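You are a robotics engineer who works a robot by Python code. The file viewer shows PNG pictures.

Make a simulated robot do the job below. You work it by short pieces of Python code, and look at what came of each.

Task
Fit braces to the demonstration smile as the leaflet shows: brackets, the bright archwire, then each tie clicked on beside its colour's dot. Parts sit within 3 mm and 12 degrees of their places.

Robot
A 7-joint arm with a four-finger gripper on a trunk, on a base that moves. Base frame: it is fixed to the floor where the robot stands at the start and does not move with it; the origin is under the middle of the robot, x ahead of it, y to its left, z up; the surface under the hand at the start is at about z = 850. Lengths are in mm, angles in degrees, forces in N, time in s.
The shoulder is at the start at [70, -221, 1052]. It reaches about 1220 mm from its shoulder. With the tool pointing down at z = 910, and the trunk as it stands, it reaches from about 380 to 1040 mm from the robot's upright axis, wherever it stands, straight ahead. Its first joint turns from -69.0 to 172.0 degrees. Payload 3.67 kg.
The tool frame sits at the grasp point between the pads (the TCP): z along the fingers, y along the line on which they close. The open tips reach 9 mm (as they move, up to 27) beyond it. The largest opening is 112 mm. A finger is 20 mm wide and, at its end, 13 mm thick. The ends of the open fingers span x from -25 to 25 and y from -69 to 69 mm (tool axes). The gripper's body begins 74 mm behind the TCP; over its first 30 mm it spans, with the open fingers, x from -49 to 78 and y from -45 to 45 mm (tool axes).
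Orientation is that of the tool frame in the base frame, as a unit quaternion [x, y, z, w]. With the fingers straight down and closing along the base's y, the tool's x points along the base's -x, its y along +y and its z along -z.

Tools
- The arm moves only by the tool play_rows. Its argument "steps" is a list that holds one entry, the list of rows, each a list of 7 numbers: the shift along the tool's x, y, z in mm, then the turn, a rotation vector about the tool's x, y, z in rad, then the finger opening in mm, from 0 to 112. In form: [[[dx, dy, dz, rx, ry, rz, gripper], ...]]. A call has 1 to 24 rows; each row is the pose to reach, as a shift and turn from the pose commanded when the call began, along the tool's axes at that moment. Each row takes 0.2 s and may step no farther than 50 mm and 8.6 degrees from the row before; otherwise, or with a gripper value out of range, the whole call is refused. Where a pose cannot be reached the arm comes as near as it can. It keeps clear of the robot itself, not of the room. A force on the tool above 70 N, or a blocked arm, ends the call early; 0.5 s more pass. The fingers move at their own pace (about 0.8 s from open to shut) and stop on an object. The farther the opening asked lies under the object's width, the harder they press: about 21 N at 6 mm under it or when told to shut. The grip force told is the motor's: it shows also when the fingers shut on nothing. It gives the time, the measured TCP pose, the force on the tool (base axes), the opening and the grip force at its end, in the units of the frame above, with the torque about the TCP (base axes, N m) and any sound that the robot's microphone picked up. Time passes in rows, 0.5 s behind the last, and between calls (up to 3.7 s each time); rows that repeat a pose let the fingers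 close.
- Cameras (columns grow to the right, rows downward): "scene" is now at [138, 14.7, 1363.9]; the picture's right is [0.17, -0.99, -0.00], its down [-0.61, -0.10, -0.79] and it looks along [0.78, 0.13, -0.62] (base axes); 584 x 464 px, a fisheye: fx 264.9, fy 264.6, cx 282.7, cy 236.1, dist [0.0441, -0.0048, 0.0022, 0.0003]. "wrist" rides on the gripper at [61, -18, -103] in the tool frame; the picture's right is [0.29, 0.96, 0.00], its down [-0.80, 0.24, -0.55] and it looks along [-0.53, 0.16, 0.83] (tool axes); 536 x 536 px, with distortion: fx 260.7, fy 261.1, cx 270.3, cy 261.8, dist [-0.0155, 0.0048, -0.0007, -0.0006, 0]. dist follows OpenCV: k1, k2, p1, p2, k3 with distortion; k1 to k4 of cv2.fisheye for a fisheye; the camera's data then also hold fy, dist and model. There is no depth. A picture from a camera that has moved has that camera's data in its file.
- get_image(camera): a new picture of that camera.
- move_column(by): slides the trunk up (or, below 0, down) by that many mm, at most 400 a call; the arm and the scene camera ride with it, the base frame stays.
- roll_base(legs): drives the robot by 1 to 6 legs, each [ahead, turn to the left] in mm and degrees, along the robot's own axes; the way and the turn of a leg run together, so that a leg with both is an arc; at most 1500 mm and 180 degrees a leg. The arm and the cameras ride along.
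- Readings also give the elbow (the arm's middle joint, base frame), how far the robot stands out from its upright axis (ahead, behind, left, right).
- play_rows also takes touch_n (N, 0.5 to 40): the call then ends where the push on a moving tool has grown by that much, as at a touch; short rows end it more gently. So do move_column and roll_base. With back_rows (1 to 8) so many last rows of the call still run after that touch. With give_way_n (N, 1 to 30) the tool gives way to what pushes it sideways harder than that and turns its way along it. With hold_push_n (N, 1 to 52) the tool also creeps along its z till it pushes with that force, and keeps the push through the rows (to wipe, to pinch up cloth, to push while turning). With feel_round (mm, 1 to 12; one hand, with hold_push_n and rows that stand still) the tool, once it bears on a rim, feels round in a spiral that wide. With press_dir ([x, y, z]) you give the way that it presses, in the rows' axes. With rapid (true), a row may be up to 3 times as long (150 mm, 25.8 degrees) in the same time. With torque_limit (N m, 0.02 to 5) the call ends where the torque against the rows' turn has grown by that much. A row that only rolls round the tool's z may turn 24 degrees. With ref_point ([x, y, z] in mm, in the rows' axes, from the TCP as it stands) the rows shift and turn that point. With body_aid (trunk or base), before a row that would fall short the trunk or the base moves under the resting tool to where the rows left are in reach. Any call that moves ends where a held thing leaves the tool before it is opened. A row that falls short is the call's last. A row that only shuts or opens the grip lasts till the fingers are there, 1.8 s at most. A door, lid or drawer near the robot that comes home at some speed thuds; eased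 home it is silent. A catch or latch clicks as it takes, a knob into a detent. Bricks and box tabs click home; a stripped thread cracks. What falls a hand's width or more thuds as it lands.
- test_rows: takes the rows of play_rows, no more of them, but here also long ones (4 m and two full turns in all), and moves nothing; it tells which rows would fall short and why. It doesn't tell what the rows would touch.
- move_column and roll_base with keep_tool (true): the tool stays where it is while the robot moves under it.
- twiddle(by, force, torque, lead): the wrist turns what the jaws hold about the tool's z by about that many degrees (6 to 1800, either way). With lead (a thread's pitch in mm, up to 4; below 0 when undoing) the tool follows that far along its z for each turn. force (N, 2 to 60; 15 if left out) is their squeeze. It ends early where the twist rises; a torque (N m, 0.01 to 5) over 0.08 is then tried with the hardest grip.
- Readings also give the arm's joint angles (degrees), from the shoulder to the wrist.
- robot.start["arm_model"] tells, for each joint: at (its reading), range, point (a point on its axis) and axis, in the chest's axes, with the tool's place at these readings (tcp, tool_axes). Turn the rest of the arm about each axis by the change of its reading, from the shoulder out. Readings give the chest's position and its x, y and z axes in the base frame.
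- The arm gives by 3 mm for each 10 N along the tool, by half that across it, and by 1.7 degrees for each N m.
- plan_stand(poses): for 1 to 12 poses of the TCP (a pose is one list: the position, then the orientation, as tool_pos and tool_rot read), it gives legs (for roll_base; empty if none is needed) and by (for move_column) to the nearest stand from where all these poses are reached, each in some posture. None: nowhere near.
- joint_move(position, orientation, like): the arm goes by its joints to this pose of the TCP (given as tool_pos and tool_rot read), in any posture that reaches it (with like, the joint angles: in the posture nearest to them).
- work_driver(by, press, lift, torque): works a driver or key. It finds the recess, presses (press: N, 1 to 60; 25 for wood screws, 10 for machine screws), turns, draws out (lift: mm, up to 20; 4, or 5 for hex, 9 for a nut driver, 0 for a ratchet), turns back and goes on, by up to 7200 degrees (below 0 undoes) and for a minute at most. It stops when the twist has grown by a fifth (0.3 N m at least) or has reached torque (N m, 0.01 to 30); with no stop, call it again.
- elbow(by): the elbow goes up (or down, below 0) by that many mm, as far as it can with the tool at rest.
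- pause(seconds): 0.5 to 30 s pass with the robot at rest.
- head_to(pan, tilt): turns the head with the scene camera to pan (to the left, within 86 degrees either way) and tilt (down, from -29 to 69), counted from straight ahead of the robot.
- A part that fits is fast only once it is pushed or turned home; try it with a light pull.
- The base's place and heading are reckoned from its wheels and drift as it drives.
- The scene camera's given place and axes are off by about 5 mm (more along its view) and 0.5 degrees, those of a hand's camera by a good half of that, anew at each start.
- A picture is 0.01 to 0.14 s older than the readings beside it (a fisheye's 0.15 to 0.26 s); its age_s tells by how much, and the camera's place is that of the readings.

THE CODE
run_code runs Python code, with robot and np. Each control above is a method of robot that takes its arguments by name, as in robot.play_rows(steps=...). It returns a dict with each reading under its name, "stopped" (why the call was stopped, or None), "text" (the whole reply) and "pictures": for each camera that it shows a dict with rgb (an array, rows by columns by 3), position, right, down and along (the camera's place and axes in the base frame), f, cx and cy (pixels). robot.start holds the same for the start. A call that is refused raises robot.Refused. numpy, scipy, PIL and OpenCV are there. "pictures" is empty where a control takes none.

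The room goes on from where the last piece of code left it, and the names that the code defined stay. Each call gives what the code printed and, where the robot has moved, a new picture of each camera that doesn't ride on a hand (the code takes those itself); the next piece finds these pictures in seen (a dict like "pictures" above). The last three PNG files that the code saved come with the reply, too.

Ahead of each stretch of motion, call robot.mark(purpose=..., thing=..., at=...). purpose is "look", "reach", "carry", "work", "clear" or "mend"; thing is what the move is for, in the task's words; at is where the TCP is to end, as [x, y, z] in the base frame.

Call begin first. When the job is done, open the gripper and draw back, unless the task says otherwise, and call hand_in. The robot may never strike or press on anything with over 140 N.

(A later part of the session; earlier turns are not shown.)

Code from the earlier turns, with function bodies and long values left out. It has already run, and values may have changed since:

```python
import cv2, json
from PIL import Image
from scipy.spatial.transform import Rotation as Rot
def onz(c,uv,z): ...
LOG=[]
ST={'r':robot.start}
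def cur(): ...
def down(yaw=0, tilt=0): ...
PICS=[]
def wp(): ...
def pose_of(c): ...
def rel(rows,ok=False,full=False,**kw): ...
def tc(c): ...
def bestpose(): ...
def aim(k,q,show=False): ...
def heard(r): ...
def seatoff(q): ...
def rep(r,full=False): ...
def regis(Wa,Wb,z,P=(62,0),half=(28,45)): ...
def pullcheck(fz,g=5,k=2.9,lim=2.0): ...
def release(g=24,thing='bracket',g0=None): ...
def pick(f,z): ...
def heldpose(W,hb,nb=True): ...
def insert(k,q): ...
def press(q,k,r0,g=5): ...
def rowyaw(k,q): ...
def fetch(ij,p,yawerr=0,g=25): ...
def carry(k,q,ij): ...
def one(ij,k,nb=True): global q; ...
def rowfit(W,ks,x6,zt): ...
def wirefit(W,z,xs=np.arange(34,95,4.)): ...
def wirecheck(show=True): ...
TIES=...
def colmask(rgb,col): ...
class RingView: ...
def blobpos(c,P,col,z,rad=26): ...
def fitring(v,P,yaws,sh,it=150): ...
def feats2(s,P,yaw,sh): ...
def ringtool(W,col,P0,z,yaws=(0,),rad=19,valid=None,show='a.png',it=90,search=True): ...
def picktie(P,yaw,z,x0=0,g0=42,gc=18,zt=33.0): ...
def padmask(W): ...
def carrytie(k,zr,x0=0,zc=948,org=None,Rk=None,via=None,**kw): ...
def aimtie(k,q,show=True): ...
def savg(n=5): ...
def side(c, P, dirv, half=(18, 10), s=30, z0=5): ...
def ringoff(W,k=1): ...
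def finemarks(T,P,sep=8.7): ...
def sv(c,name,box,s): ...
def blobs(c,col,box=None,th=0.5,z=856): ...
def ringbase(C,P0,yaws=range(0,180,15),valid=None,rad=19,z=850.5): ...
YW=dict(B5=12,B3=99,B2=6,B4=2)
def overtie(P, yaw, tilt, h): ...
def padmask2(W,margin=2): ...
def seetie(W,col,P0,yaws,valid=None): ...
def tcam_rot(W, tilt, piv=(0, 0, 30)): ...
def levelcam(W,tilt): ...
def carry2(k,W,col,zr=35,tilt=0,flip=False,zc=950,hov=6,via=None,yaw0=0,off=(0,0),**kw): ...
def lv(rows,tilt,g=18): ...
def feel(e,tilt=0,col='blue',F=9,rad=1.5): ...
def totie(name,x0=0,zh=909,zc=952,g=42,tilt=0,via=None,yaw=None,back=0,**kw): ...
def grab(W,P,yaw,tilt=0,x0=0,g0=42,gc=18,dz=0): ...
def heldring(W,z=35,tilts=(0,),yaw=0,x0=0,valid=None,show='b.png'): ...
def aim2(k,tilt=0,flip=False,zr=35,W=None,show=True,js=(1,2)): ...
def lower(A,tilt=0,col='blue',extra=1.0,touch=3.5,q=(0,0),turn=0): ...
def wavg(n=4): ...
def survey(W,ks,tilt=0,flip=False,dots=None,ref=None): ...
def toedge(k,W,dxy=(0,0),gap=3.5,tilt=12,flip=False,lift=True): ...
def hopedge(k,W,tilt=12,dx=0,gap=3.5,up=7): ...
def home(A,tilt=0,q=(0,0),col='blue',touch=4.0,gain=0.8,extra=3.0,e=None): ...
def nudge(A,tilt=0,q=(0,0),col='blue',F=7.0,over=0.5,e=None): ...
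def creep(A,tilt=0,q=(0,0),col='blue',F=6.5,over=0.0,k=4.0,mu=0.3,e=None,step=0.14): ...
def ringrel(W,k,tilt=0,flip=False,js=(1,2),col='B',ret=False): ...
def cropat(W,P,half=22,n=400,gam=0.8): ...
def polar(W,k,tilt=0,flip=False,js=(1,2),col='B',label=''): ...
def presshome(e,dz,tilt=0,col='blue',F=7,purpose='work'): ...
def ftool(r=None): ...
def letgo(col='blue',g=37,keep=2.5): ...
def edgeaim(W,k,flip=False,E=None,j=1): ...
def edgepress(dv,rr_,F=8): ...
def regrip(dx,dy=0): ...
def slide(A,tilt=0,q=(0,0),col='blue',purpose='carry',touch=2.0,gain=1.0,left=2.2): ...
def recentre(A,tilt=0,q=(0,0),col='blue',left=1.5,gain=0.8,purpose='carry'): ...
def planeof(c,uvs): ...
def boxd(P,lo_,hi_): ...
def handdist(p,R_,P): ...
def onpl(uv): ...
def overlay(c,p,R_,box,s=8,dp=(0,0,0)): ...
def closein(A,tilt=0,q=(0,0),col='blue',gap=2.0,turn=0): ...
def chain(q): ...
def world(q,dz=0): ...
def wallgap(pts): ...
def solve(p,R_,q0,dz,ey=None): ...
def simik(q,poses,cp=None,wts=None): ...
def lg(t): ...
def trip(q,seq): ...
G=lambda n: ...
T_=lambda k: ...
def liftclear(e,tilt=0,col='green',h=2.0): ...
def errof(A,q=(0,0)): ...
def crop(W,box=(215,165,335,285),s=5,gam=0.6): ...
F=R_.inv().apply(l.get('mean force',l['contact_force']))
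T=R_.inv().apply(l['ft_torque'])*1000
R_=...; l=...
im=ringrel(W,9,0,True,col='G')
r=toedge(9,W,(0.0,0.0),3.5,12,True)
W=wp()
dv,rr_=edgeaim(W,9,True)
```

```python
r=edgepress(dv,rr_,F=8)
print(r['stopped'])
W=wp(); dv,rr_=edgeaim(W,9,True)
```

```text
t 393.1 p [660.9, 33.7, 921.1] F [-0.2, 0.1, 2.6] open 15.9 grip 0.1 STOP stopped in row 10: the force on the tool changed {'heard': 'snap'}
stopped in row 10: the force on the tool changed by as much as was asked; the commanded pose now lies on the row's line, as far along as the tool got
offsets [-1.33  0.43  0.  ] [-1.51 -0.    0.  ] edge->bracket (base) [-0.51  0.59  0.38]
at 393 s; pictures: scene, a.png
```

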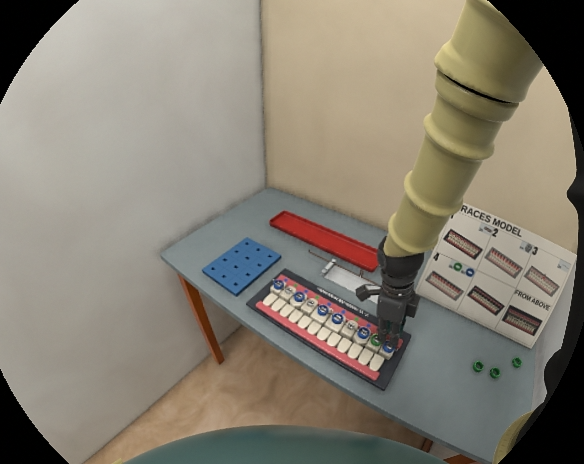

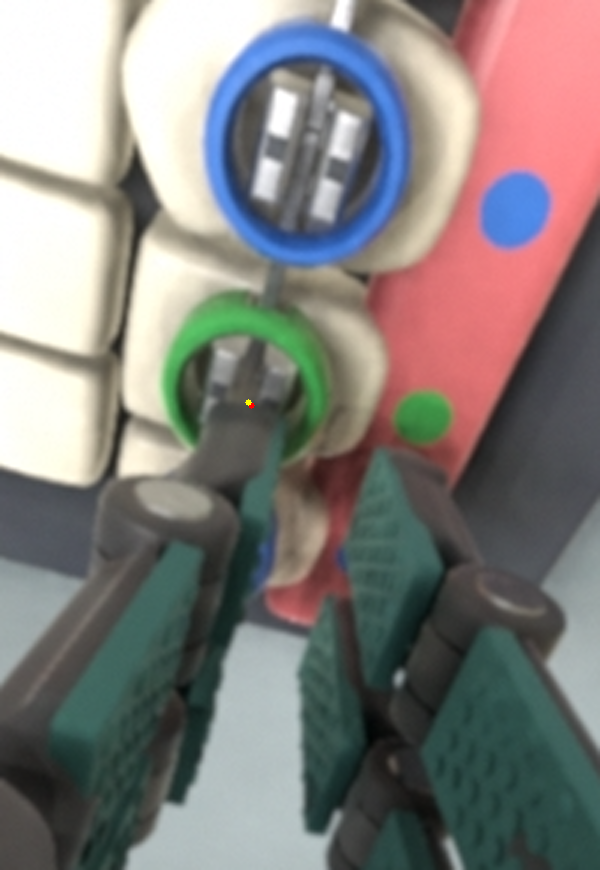

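```python
QM=np.array([-0.65,0.1]); QD=np.array([-0.9,0.55])
r=ST['r']; q=np.array(r['joint angles']); CP=np.array(r['chest position']); CH=Rot.from_matrix(np.array(r['chest axes']).T)
print(q,r['elbow'],CP, world(q)[0][3].round(), world(q)[1].round(1))
import itertools
for gs,ks in ((('G2','G3','G4'),(2,4,7)),(('G2','G3','G4'),(7,4,2)),(('G4','G3','G2'),(7,4,2))):
    seq=[]
    for g_,k in zip(gs,ks): seq+=[G(g_),T_(k)]
    print(gs,ks); trip(q,seq)
S=savg(3); print(blobs(S,'G'))
```

```text
[155.1  -9.6   7.9 136.1  -9.  -25.8 137.8] [491.7, 16.7, 1581.3] [ 147.9   25.2 1133. ] [ 491.   16. 1582.] [660.7  31.9 921.7]
('G2', 'G3', 'G4') (2, 4, 7)
   G2 elbow [ 563. -256. 1567.] min gap elbow 167 max y 10 [157.  19. -27. 139. -26. -13. 118.] j1max 164
   t2 elbow [ 507.  108. 1527.] min gap elbow 162 max y 108 [147. -18.  24. 112.   1. -31. 147.] j1max 167
   G3 elbow [ 544. -315. 1561.] min gap elbow 106 max y 103 [161.  25. -33. 138. -35. -15. 107.] j1max 169
   t4 elbow [ 510.   69. 1549.] min gap elbow 103 max y 69 [149. -13.  22. 121.  -1. -26. 145.] j1max 170
   G4 elbow [ 518. -419. 1523.] min gap elbow 9 max y 64 [167.  36. -36. 127. -47. -27.  86.] j1max 174
   t7 elbow [ 518.   -0. 1576.] min gap elbow 8 max y 0 [153.  -6.  16. 133.  -5. -19. 141.] j1max 175
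('G2', 'G3', 'G4') (7, 4, 2)
   G2 elbow [ 563. -256. 1567.] min gap elbow 167 max y 10 [157.  19. -27. 139. -26. -13. 118.] j1max 164
   t7 elbow [ 517.    1. 1576.] min gap elbow 162 max y 1 [153.  -6.  16. 133.  -5. -19. 140.] j1max 166
   G3 elbow [ 544. -315. 1561.] min gap elbow 106 max y -5 [161.  25. -33. 138. -36. -15. 107.] j1max 169
   t4 elbow [ 511.   69. 1549.] min gap elbow 103 max y 69 [149. -13.  22. 121.  -1. -26. 145.] j1max 170
   G4 elbow [ 518. -419. 1523.] min gap elbow 9 max y 63 [167.  36. -36. 127. -47. -27.  86.] j1max 174
   t2 elbow [ 509.  106. 1527.] min gap elbow 7 max y 106 [147. -17.  25. 112.   0. -31. 148.] j1max 175
('G4', 'G3', 'G2') (7, 4, 2)
   G4 elbow [ 519. -416. 1524.] min gap elbow 12 max y 10 [167.  36. -36. 127. -47. -27.  86.] j1max 173
   t7 elbow [ 517.    1. 1576.] min gap elbow 10 max y 1 [153.  -6.  16. 133.  -5. -19. 140.] j1max 175
   G3 elbow [ 544. -315. 1561.] min gap elbow 106 max y -5 [161.  25. -33. 138. -36. -15. 107.] j1max 169
   t4 elbow [ 511.   69. 1549.] min gap elbow 103 max y 69 [149. -13.  22. 121.  -1. -26. 145.] j1max 170
   G2 elbow [ 563. -257. 1567.] min gap elbow 165 max y 64 [157.  20. -27. 139. -27. -13. 118.] j1max 165
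   t2 elbow [ 508.  107. 1527.] min gap elbow 161 max y 107 [147. -18.  24. 112.   0. -31. 148.] j1max 167
[(array([517. , 359.5]), 10, array([ 769.5, -377.6,  856. ])), (array([478.5, 365. ]), 18, array([ 709.1, -245.3,  856. ])), (array([515.5, 365. ]), 9, array([ 749. , -371.3,  856. ])), (array([476.5, 368. ]), 10, array([ 697.8, -239.8,  856. ])), (array([495.5, 371. ]), 20, array([ 708.2, -301.3,  856. ])), (array([493., 375.]), 12, array([ 693.4, -293.7,  856. ]))]
at 393 s; pictures: none, as the robot has not moved
```

```python
r=totie('G2',zh=910,zc=946)
W=wp(); P,y_=seetie(W,'G',TIES['G2'],[YW['G2']+d for d in (-30,-15,0,15,30)],padmask2(W))
Image.fromarray(cv2.resize(W['rgb'],None,fx=1.6,fy=1.6)).save('a.png')
print(P,y_)
```

```text
t 395.9 p [701.9, -241.5, 907.6] F [-0.4, -0.8, 0.5] open 42.2 grip 0.1  
[536.7, -259.8, 1578.7] [160.6, 18.7, -27.4, 139.5, -25.7, -15.7, 116.9]
ring [ 696.15 -236.59  849.5 ] yaw -112.7 cost [48.9 45.1 44.1 45.2 50.5 47.4]
[ 696.15 -236.59  849.5 ] -112.69717694722775
at 396 s; pictures: scene, b.png, a.png
```

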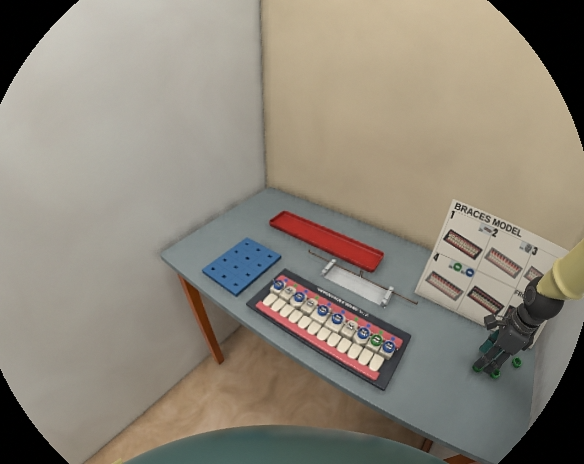

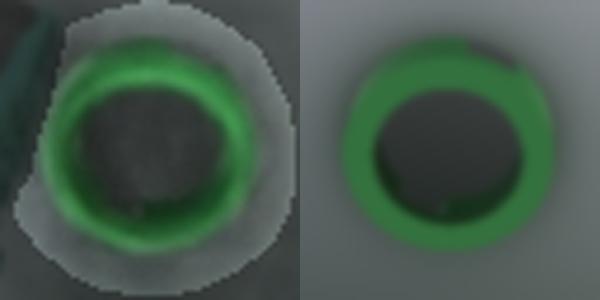

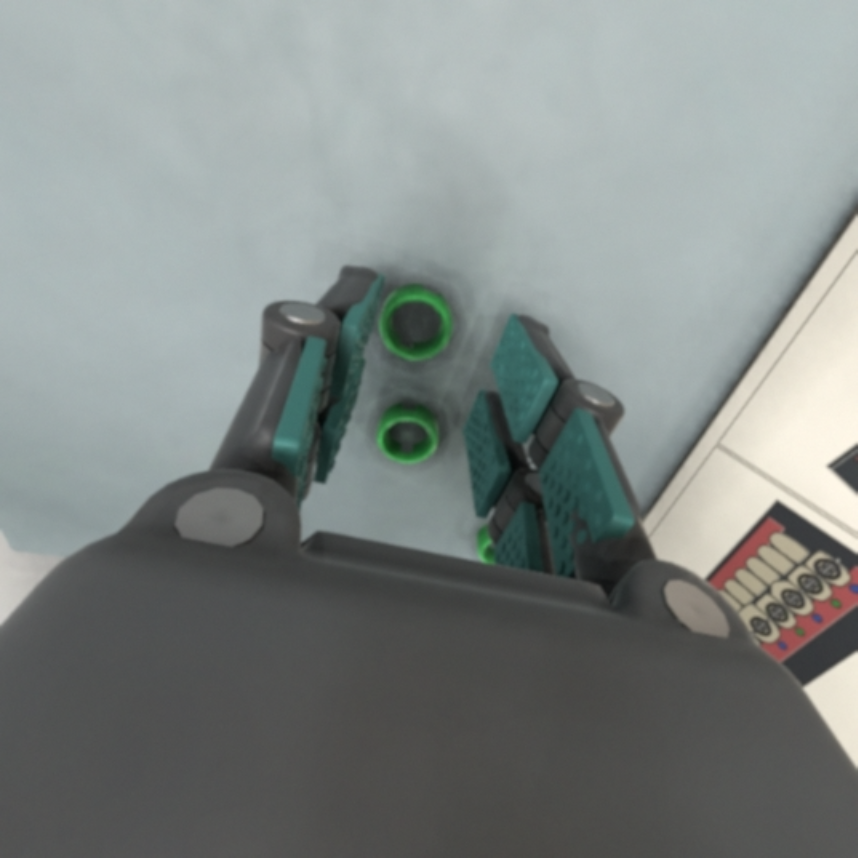

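```python
Wa=wavg(6); Wa['rgb']=np.clip(Wa['rgb'],0,255)
P,y_=seetie(Wa,'G',P[:2],[-112.7+d for d in (-20,-10,0,10,20)],padmask2(Wa)); a1=np.array(Image.open('b.png'))
P3,y3=seetie(Wa,'G',TIES['G3'],[-92+d for d in range(-90,90,15)],padmask2(Wa)); a2=np.array(Image.open('b.png'))
Image.fromarray(np.vstack([a1,a2])).save('b.png')
Image.fromarray(crop(Wa,(215,165,315,305),7,0.7)).save('a.png')
print(P,y_,P3,y3)
```

```text
ring [ 696.15 -236.59  849.5 ] yaw -111.9 cost [48.7 44.7 43.9 45.3 50.5 47.2]
ring [ 693.85 -291.1   849.5 ] yaw -90.4 cost [47.9 37.2 35.2 37.4 47.9 43.4]
[ 696.15 -236.59  849.5 ] -111.91361668381344 [ 693.85 -291.1   849.5 ] -90.37163000538513
at 396 s; pictures: b.png, a.png
```

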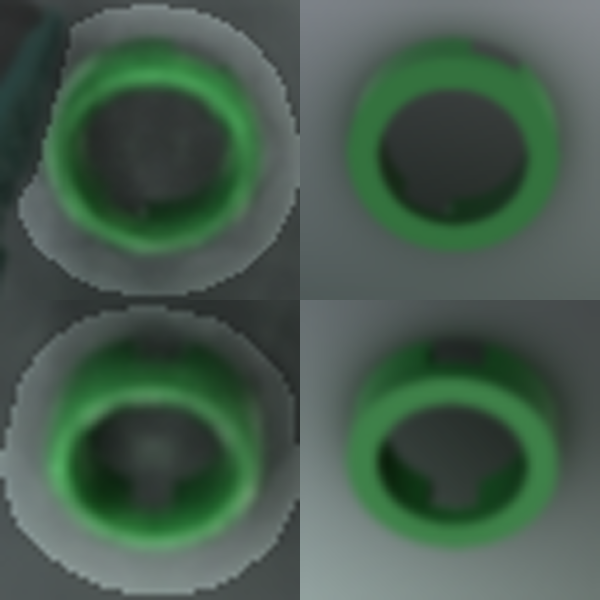

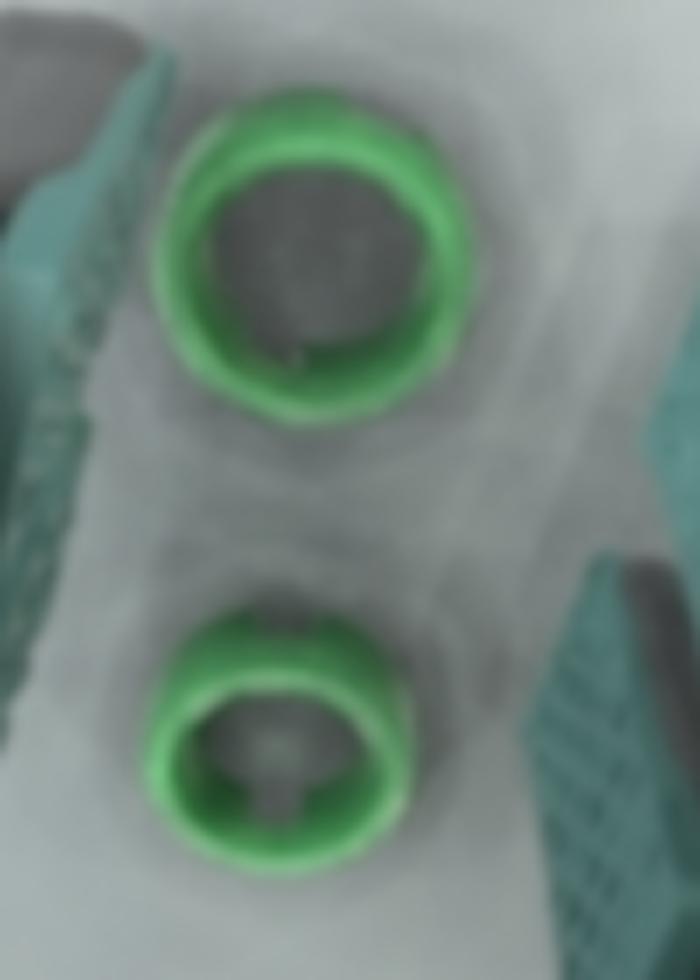

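```python
TIES['G3']=(694.3,-292.0); YW['G3']=-90.5
robot.mark(purpose='reach',thing='green tie',at=[float(P[0]),float(P[1]),883.8])
Wg=grab(W,P,-112.0)
print(pose_of(Wg)[0])
zr=pose_of(Wg)[0][2]-848.2
o=heldring(Wg,zr,(-4,0,4))
Image.fromarray(crop(Wg,(225,175,315,275),6)).save('a.png')
```

```text
shift [ 2.37 -6.03 24.24] turn [0.24 0.05 8.39]
t 397.9 p [695.2, -236.3, 885.0] F [0.21, -0.01, -0.15] open 26.2 grip 20.7  
[ 695.05 -235.89  885.35]
-4 [-1.1  -0.1  37.15] -2.8 41.7
0 [-1.08 -0.07 37.15] -3.4 43.7
4 [-0.94 -0.05 37.15] -3.2 48.1
at 398 s; pictures: scene, b.png, a.png
```

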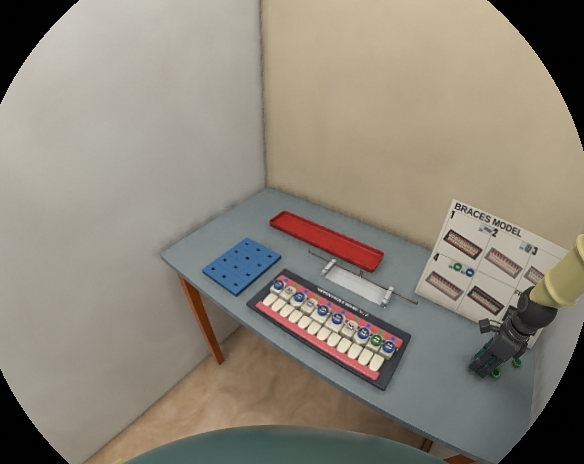

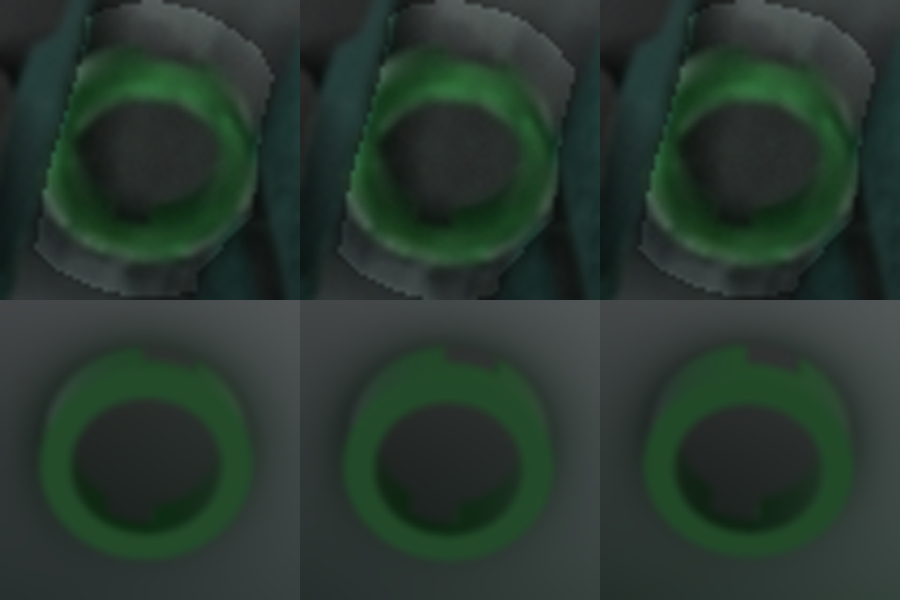

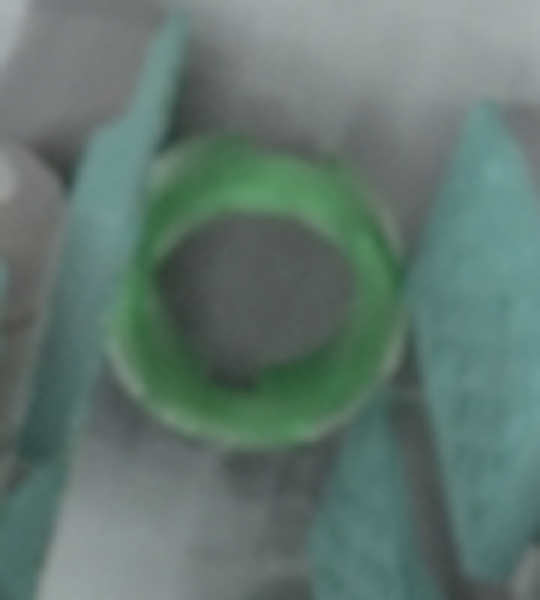

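```python
zr=36.9
r=carry2(7,Wg,'green',zr=zr,flip=True,hov=5,zc=948,off=(-1.8,0),yaw0=-2.8)
print(r['elbow'])
A=aim2(7,0,True,zr=zr); print(A)
```

```text
t 401.0 p [656.5, 125.6, 927.4] F [-0.1, -0.2, -0.3] open 26.2 grip 20.8  
[500.5, -4.0, 1583.5]
zt 53.69 vis 53.21 pose [0.5 4. ] dots [-0.82  2.53] (36, 36) slope -2.28 marks [-0.64  1.85] [-0.67  2.  ] sep 8.65 sc 0.80 tilt [0.15 0.26]
{'dots': array([-0.82,  2.53]), 'marks': array([-0.64,  1.85]), 'fine': array([-0.67,  2.  ]), 'zt': np.float64(53.44696142208221), 'slope': np.float64(-2.2841289683480785), 'dz': np.float64(14.546961422082212), 'sc': np.float32(0.7985827), 'sep': np.float64(8.647615278213989)}
at 401 s; pictures: scene, a.png
```

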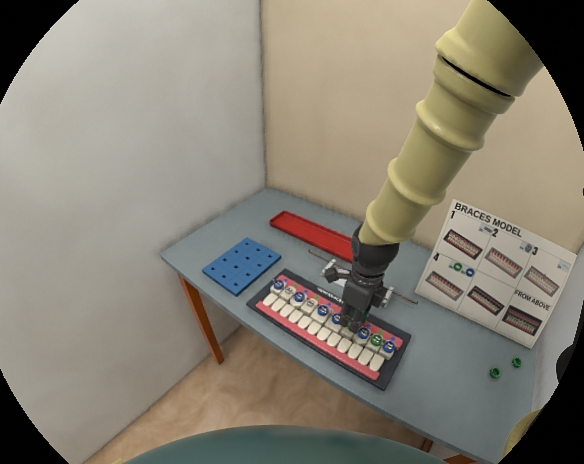

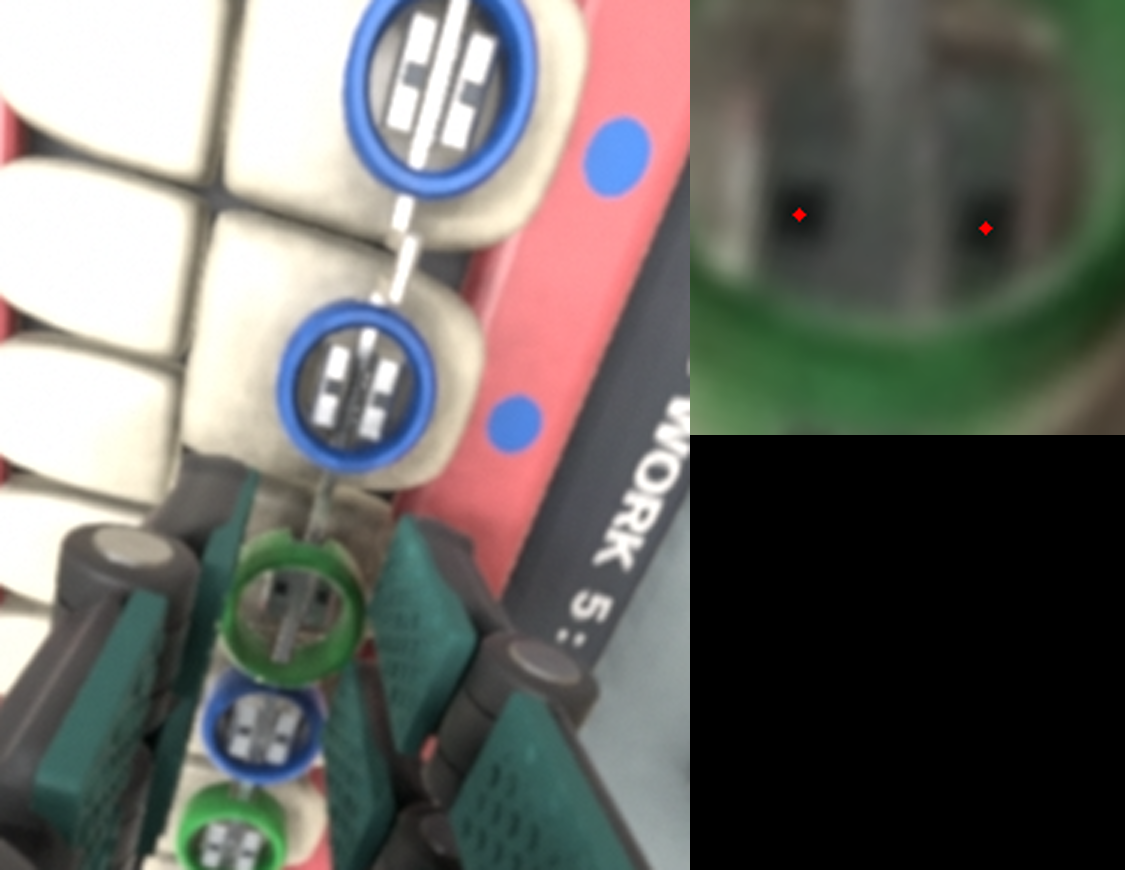

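```python
r=closein(A,0,col='green',gap=1.6)
A=aim2(7,0,True,zr=zr); print(errof(A),A['dz'])
```

```text
closein [0.08 1.98] 2.9469614220822122
t 401.8 p [660.5, 125.5, 924.7] F [1.0, 0.9, -0.3] open 26.2 grip 20.1  
zt 49.57 vis 49.40 pose [ 0.2 -0.1] dots [-0.47 -0.75] (36, 36) slope -2.18 marks [-0.22 -1.06] [-0.28 -1.17] sep 8.64 sc 0.74 tilt [0.19 0.24]
[ 0.4  -1.26] 10.580210487917746
at 402 s; pictures: scene, a.png
```

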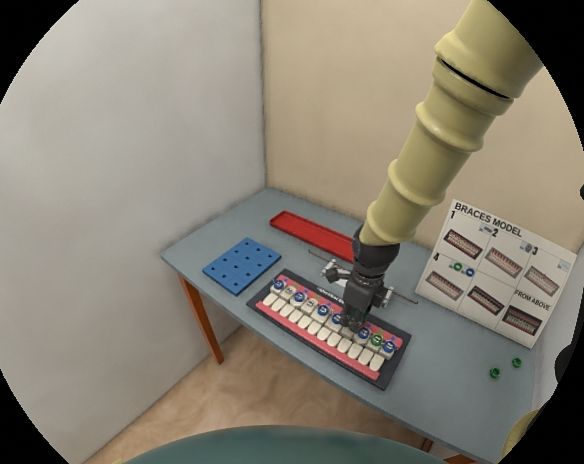

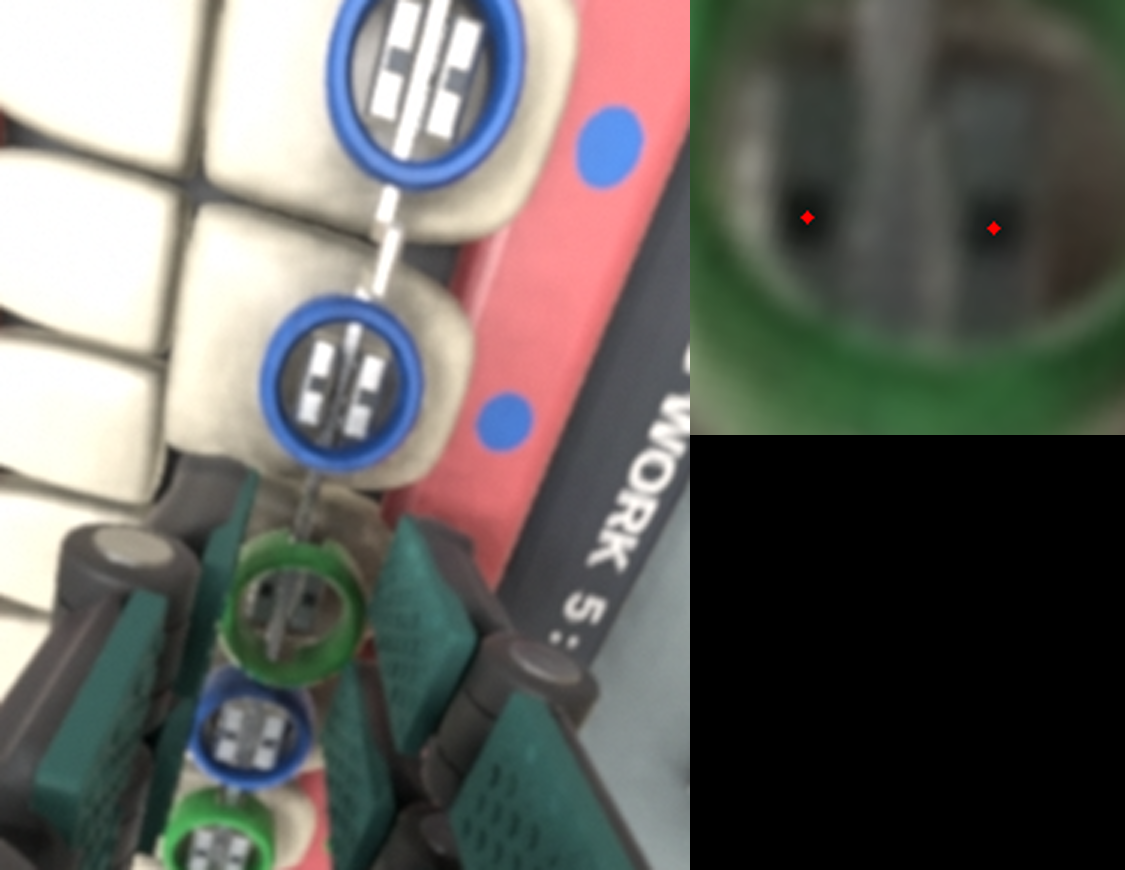

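```python
r=slide(A,0,col='green',gain=0.75,left=2.0,touch=2.5)
W=wp(); A=aim2(7,0,True,zr=zr,W=W); print(errof(A),A['dz'],ftool())
im=ringrel(W,7,0,True,col='G'); Image.fromarray(cv2.resize(im,None,fx=2,fy=2)).save('b.png')
```

```text
e [ 0.3  -0.94] dz 10.580210487917746
t 404.0 p [657.9, 127.0, 921.9] F [1.2, -0.9, 0.1] open 26.2 grip 19.8 STOP stopped in row 8: the force on the tool changed  
zt 46.75 vis 45.68 pose [-0.9  2.6] dots [-1.7   1.26] (36, 36) slope -2.18 marks [-1.7   1.01] [-1.66  0.86] sep 9.26 sc 0.63 tilt [0.17 0.27]
[-0.96  0.78] 7.313637073010291 [-0.67  1.34 -0.1 ]
k 7 open 26.2 marks [-1.68  0.94 34.21] dots [-1.7   1.26] ring-marks [-1.39 -0.27] 0.21
at 404 s; pictures: scene, a.png, b.png
```

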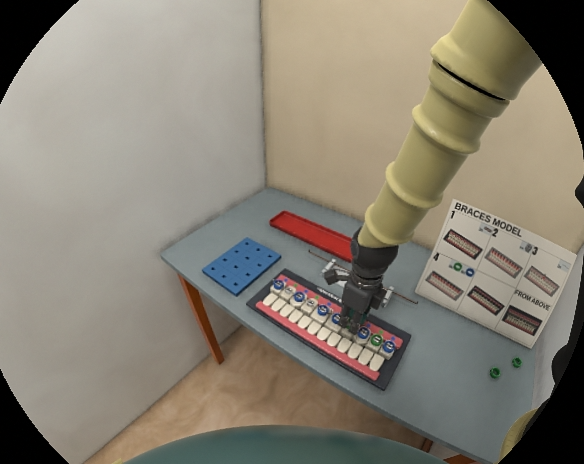

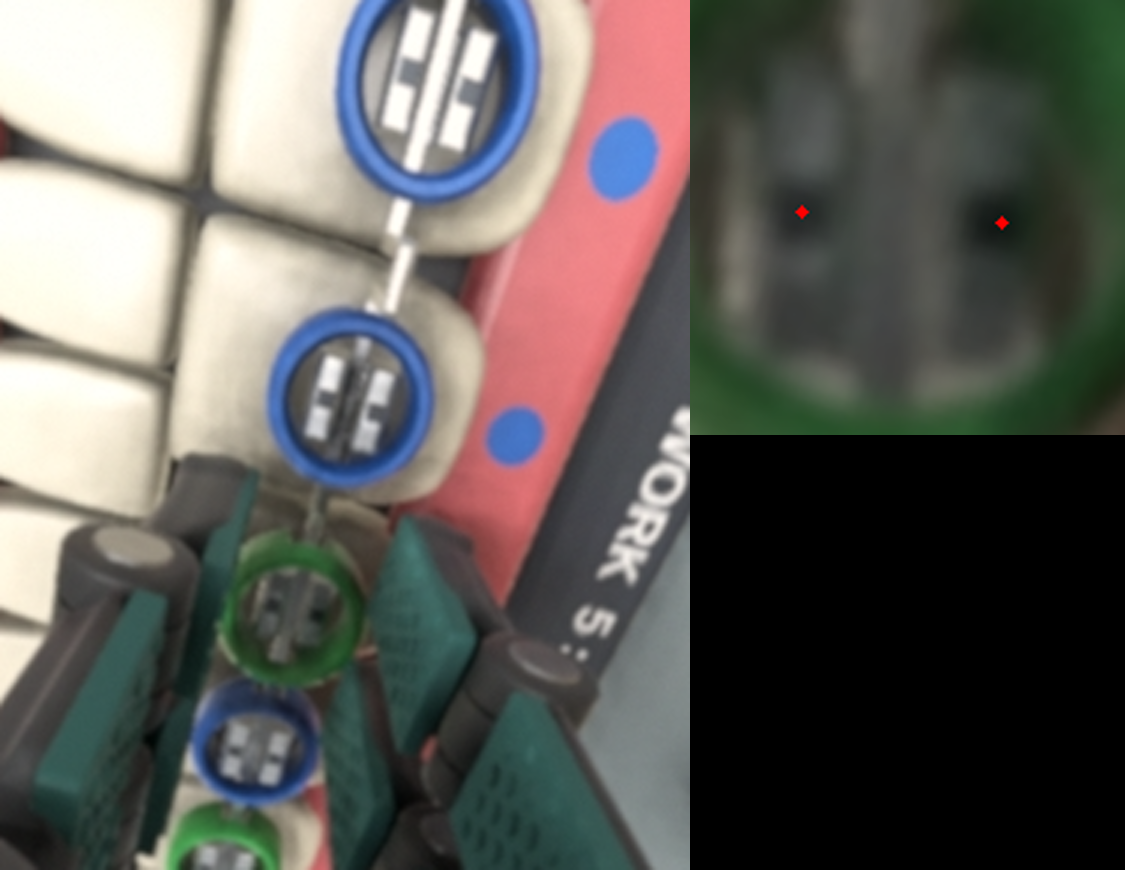

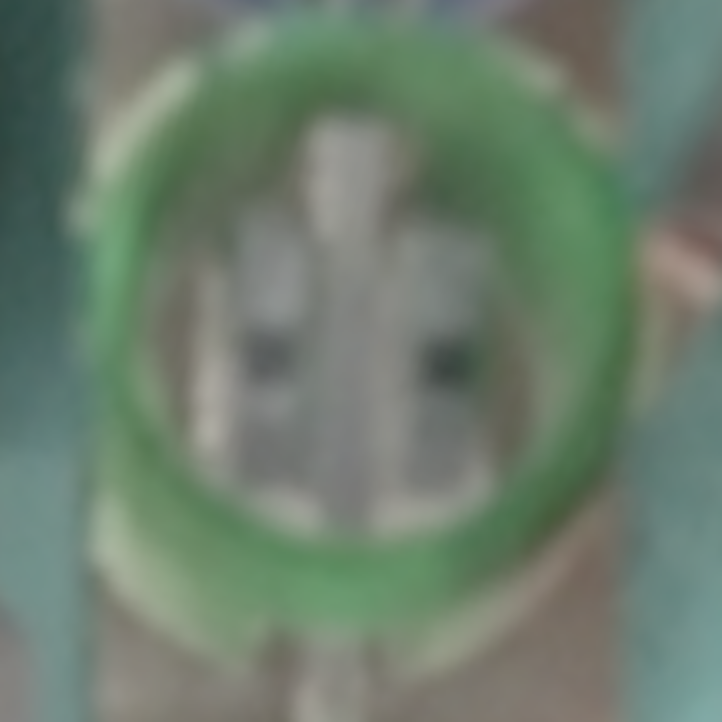

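```python
e=errof(A)*0.9+np.array([-0.1,0.2]); dz=A['dz']
robot.mark(purpose='carry',thing='green tie',at=(cur()[0]+cur()[1].apply([e[0],e[1],dz])).round(1).tolist())
r=rel(lv([(e[0],e[1],z) for z in (0.2,1.2,2.6,4.0,dz-2.1)],0),touch_n=2.5)
W=wp(); A=aim2(7,0,True,zr=zr,W=W); print(errof(A),A['dz'],ftool())
im=ringrel(W,7,0,True,col='G'); Image.fromarray(cv2.resize(im,None,fx=2,fy=2)).save('b.png')
```

```text
t 405.8 p [658.3, 124.9, 917.3] F [-0.6, 1.4, -0.5] open 26.2 grip 21.1 STOP stopped in row 5: the force on the tool changed  
zt 42.09 vis 40.88 pose [0.7 1.9] dots [-0.17  0.08] (36, 36) slope -2.19 marks [-0.17 -0.29] [-0.17 -0.45] sep 8.75 sc 0.66 tilt [0.15 0.26]
[ 0.55 -0.49] 2.586885552875394 [ 1.27 -0.84  0.5 ]
k 7 open 26.2 marks [-0.17 -0.37 29.49] dots [-0.17  0.08] ring-marks [-1.14  0.54] 0.2
at 406 s; pictures: scene, a.png, b.png
```

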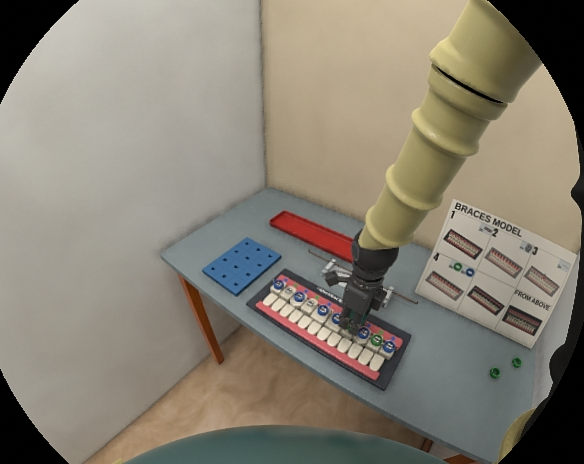

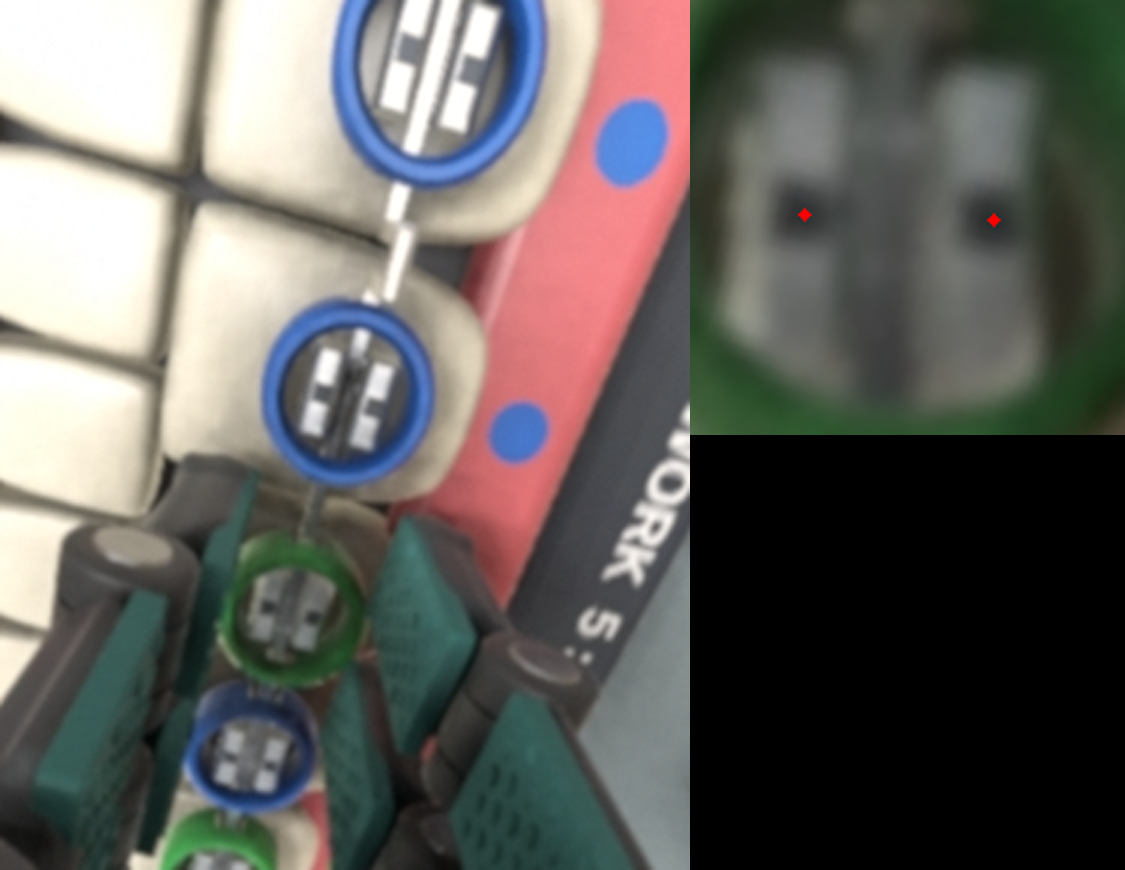

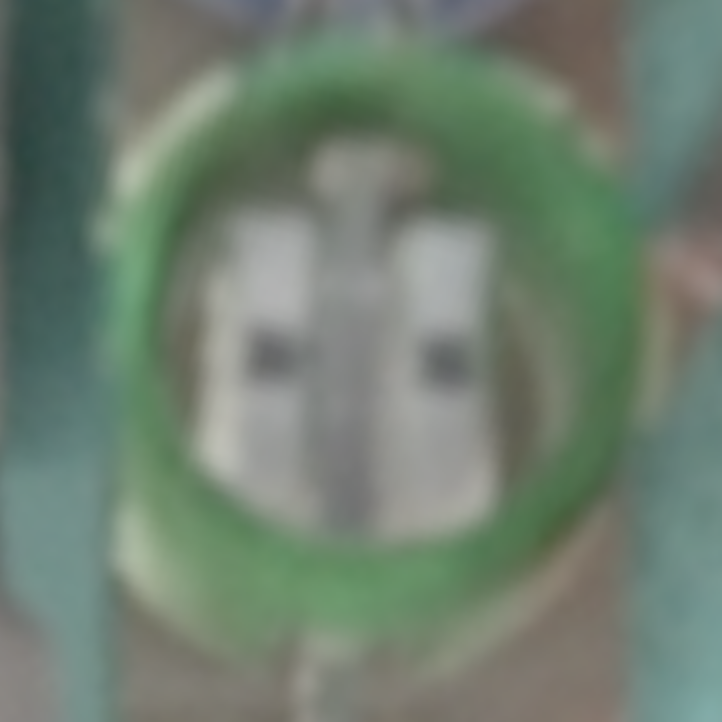

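```python
r=presshome((0.68,-0.52),A['dz'],0,col='green',F=9)
W=wp(); A=aim2(7,0,True,zr=zr,W=W); print(errof(A),A['dz'],ftool())
im=ringrel(W,7,0,True,col='G'); Image.fromarray(cv2.resize(im,None,fx=2,fy=2)).save('b.png')
```

```text
t 407.1 p [657.5, 125.2, 914.1] F [0.0, 4.06, 11.67] open 26.2 grip 20.3  {'heard': 'snap'}
zt 39.38 vis 39.02 pose [0.3 2.1] dots [-0.95  0.57] (36, 36) slope -2.23 marks [-0.88  0.32] [-0.86  0.03] sep 9.01 sc 0.71 tilt [-0.04  0.01]
[-0.17  0.02] 0.3009834384832928 [  3.99  -0.73 -11.67]
k 7 open 26.2 marks [-0.87  0.17 27.2 ] dots [-0.95  0.57] ring-marks [ 0.5  -0.12] 0.15
at 407 s; pictures: scene, a.png, b.png
```

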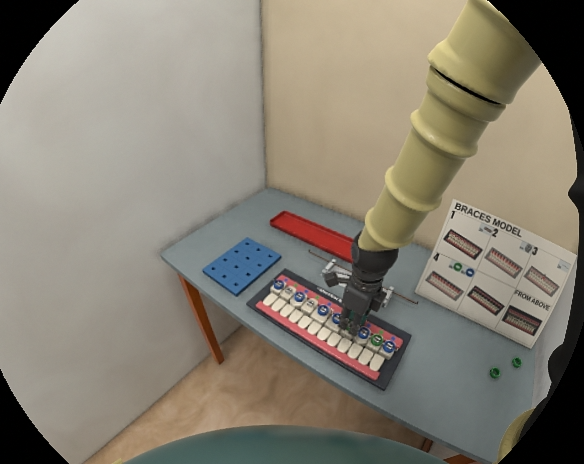

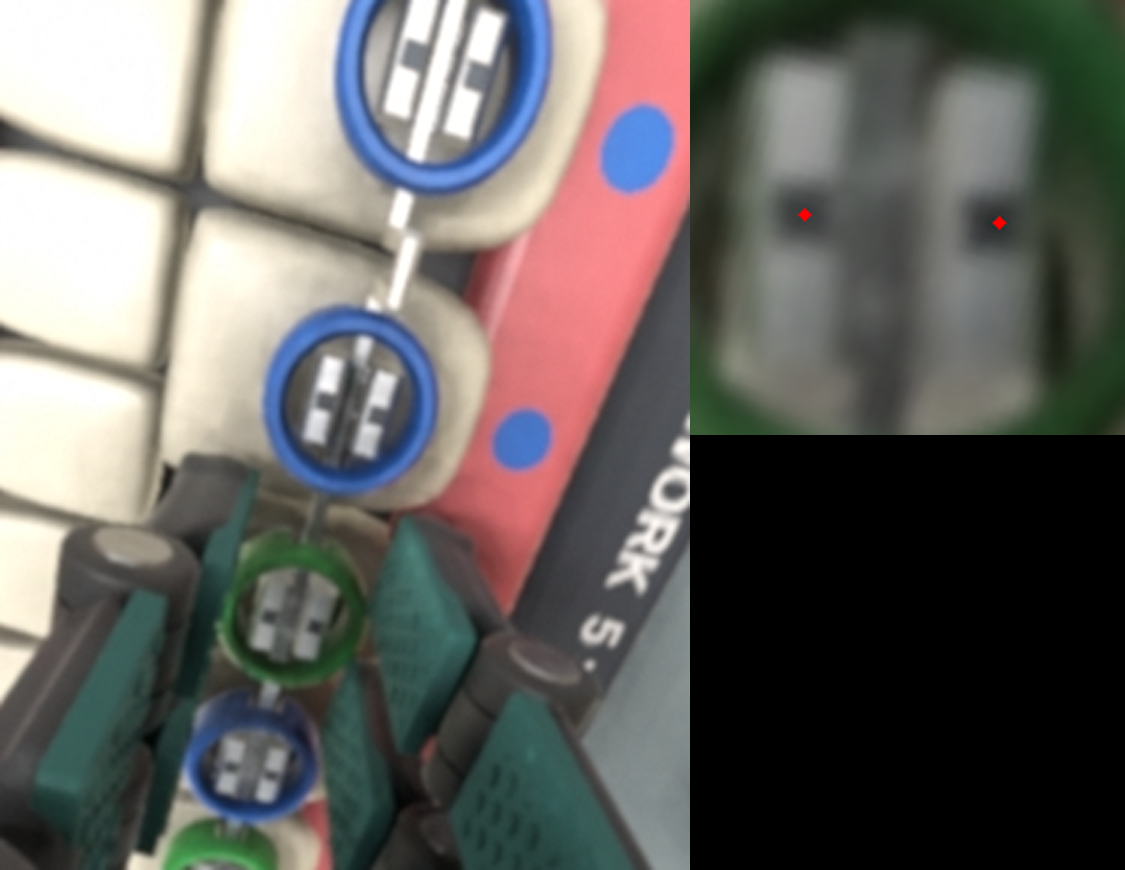

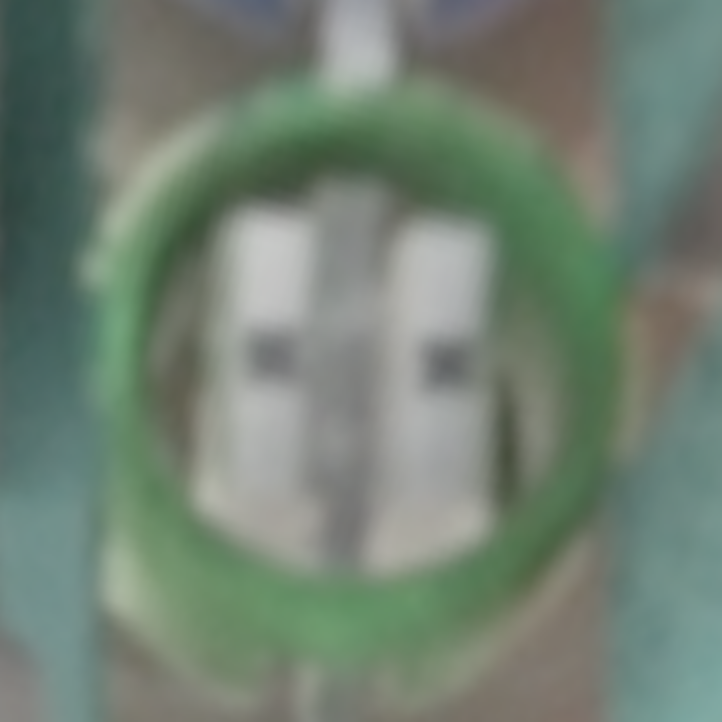

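```python
r=ST['r']; q=np.array(r['joint angles']); CP=np.array(r['chest position']); CH=Rot.from_matrix(np.array(r['chest axes']).T)
print(q,r['elbow'],CP)
print([ (j['range']) for j in robot.start['arm_model']['joints']] if 'joints' in robot.start['arm_model'] else robot.start['arm_model'])
def offs(q):
    pts,t,Q=world(q); S=pts[1]; a=pts[5]-S; a[2]=0; a/=np.linalg.norm(a); return (pts[3]-S)@np.array([a[1],-a[0],0])
print('offset now',offs(q), 'shoulder',world(q)[0][1])
p0=world(q)[1]; qa=solve(np.r_[p0[:2],955],world(q)[2],q,0,offs(q))
for nm in ('G3','G4'):
  for ey in (60,20,-20,-60):
    qb=solve(np.r_[TIES[nm],945],down(YW[nm]),q,0,ey)
    ps=[world(qa+(qb-qa)*s) for s in np.linspace(0,1,21)]
    print(nm,ey,qb.round(),'elbow',ps[-1][0][3].round(),'gap',round(min(wallgap(x[0]) for x in ps)),'zmin',round(min(x[1][2] for x in ps)),'zmax',round(max(x[1][2] for x in ps)),'xrange',round(min(x[1][0] for x in ps)),round(max(x[1][0] for x in ps)))
    if ey<=20:
        if nm=='G3': trip(qb,[G('G3'),T_(4),G('G4'),T_(2)])
        else: trip(qb,[G('G4'),T_(4),G('G3'),T_(2)])
```

```text
[153.5  -7.   15.5 133.7  -2.3 -18.9 140.3] [514.2, 4.8, 1580.5] [ 149.4   25.9 1133.3]
{'at': [164.98, 3.55, 0.76, 99.43, -3.98, -65.62, 1.46], 'range': [[-66.0, 170.0], [-23.0, 147.0], [-147.0, 147.0], [2.0, 144.0], [-164.0, 164.0], [-115.0, 115.0], [-172.0, 172.0]], 'point': [[69.8, -135.9, 0.1], [69.8, -221.2, 0.2], [110.2, -230.8, 150.6], [239.6, -252.7, 492.0], [394.6, -251.3, 461.9], [691.8, -243.8, 327.2], [691.8, -243.8, 272.2]], 'axis': [[0.0, -1.0, 0.0003], [0.9659, -0.0001, -0.259], [0.2585, -0.0616, 0.964], [0.0033, 0.998, 0.0629], [0.9106, 0.023, -0.4126], [0.0254, -0.9997, 0.0003], [0.0002, -0.0003, -1.0]], 'slides': [False, False, False, False, False, False, False], 'tcp':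 [691.8, -243.9, 105.7], 'tool_axes': [[-1.0, 0.0, -0.0002], [0.0, 1.0, -0.0003], [0.0002, -0.0003, -1.0]]}
offset now 6.007487189141613 shoulder [ 292.75 -156.46 1133.54]
G3 60 [167.  19. -35. 138. -21. -22.  92.] elbow [ 486. -285. 1600.] gap 147 zmin 945 zmax 980 xrange 659 742
G3 20 [165.  15. -37. 138.  -7. -20.  79.] elbow [ 498. -247. 1604.] gap 165 zmin 945 zmax 972 xrange 659 740
   G3 elbow [ 562. -261. 1567.] min gap elbow 181 max y -248 [157.  19. -35. 138.  -8. -12.  79.] j1max 164
   t4 elbow [ 445.  132. 1540.] min gap elbow 182 max y 132 [153. -23.  17. 121.  26. -28. 121.] j1max 165
   G4 elbow [ 558. -337. 1544.] min gap elbow 104 max y 129 [159.  28. -39. 128. -21. -20.  62.] j1max 165
   t2 elbow [ 433.  170. 1515.] min gap elbow 104 max y 170 [151. -28.  18. 112.  27. -34. 125.] j1max 166
G3 -20 [162.  12. -38. 138.   7. -20.  65.] elbow [ 511. -209. 1604.] gap 165 zmin 945 zmax 964 xrange 659 736
   G3 elbow [ 570. -237. 1567.] min gap elbow 205 max y -210 [155.  17. -36. 138.   8. -12.  65.] j1max 161
   t4 elbow [ 407.  168. 1525.] min gap elbow 208 max y 168 [155. -30.  13. 121.  39. -32. 109.] j1max 162
   G4 elbow [ 574. -302. 1547.] min gap elbow 141 max y 166 [156.  24. -40. 128.  -6. -19.  48.] j1max 161
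   t2 elbow [ 391.  205. 1496.] min gap elbow 143 max y 205 [154. -35.  14. 112.  40. -38. 115.] j1max 162
G3 -60 [159.   8. -40. 138.  21. -22.  52.] elbow [ 524. -171. 1600.] gap 165 zmin 945 zmax 956 xrange 659 731
   G3 elbow [ 578. -213. 1566.] min gap elbow 230 max y -173 [154.  15. -37. 138.  22. -13.  51.] j1max 159
   t4 elbow [ 369.  205. 1502.] min gap elbow 236 max y 205 [157. -36.  10. 121.  50. -37. 100.] j1max 160
   G4 elbow [ 589. -270. 1547.] min gap elbow 174 max y 202 [153.  21. -41. 128.   9. -19.  35.] j1max 160
   t2 elbow [ 353.  237. 1470.] min gap elbow 178 max y 237 [155. -41.  10. 112.  50. -43. 107.] j1max 159
G4 60 [166.  24. -40. 128. -18. -27.  60.] elbow [ 508. -323. 1578.] gap 95 zmin 945 zmax 992 xrange 659 796
G4 20 [162.  20. -42. 128.  -6. -26.  49.] elbow [ 525. -286. 1582.] gap 95 zmin 945 zmax 982 xrange 659 794
   G4 elbow [ 574. -304. 1547.] min gap elbow 139 max y -287 [156.  25. -40. 128.  -6. -19.  49.] j1max 162
   t4 elbow [ 408.  167. 1525.] min gap elbow 141 max y 167 [155. -29.  13. 121.  39. -32. 110.] j1max 162
   G3 elbow [ 570. -237. 1567.] min gap elbow 205 max y 165 [155.  17. -36. 138.   7. -12.  65.] j1max 161
   t2 elbow [ 392.  204. 1497.] min gap elbow 208 max y 204 [154. -35.  14. 112.  39. -38. 115.] j1max 162
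G4 -20 [159.  17. -43. 128.   6. -26.  38.] elbow [ 542. -250. 1582.] gap 95 zmin 945 zmax 972 xrange 659 791
   G4 elbow [ 587. -276. 1547.] min gap elbow 169 max y -251 [154.  22. -41. 128.   6. -19.  37.] j1max 159
   t4 elbow [ 374.  200. 1505.] min gap elbow 172 max y 200 [156. -35.  10. 121.  49. -36. 102.] j1max 160
   G3 elbow [ 577. -216. 1566.] min gap elbow 227 max y 197 [154.  15. -37. 138.  21. -13.  52.] j1max 160
   t2 elbow [ 358.  233. 1474.] min gap elbow 233 max y 233 [155. -40.  10. 112.  49. -42. 108.] j1max 159
G4 -60 [156.  14. -45. 128.  18. -27.  27.] elbow [ 559. -214. 1578.] gap 95 zmin 945 zmax 962 xrange 659 786
   G4 elbow [ 600. -247. 1545.] min gap elbow 199 max y -215 [151.  19. -42. 128.  19. -20.  26.] j1max 156
   t4 elbow [ 342.  231. 1479.] min gap elbow 203 max y 231 [158. -41.   7. 121.  57. -42.  95.] j1max 161
   G3 elbow [ 586. -191. 1563.] min gap elbow 253 max y 228 [152.  13. -38. 138.  33. -14.  40.] j1max 161
   t2 elbow [ 327.  258. 1448.] min gap elbow 261 max y 258 [156. -46.   7. 112.  56. -47. 103.] j1max 160
at 407 s; pictures: none, as the robot has not moved
```

```python
S=savg(4)
Image.fromarray(cv2.resize(np.clip(S['rgb'],0,255).astype(np.uint8)[180:440,380:584],None,fx=4,fy=4,interpolation=cv2.INTER_CUBIC)).save('c.png')
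for uv in ((417,291),(531,347),(475,318),(533,375),(531,420),(535,350)):
    print(uv,onz(S,np.array(uv,float),848).round())
```

```text
(417, 291) [[902. -25. 848.]]
(531, 347) [[ 841. -444.  848.]]
(475, 318) [[ 877. -230.  848.]]
(533, 375) [[ 741. -444.  848.]]
(531, 420) [[ 601. -435.  848.]]
(535, 350) [[ 834. -460.  848.]]
at 407 s; pictures: c.png
```

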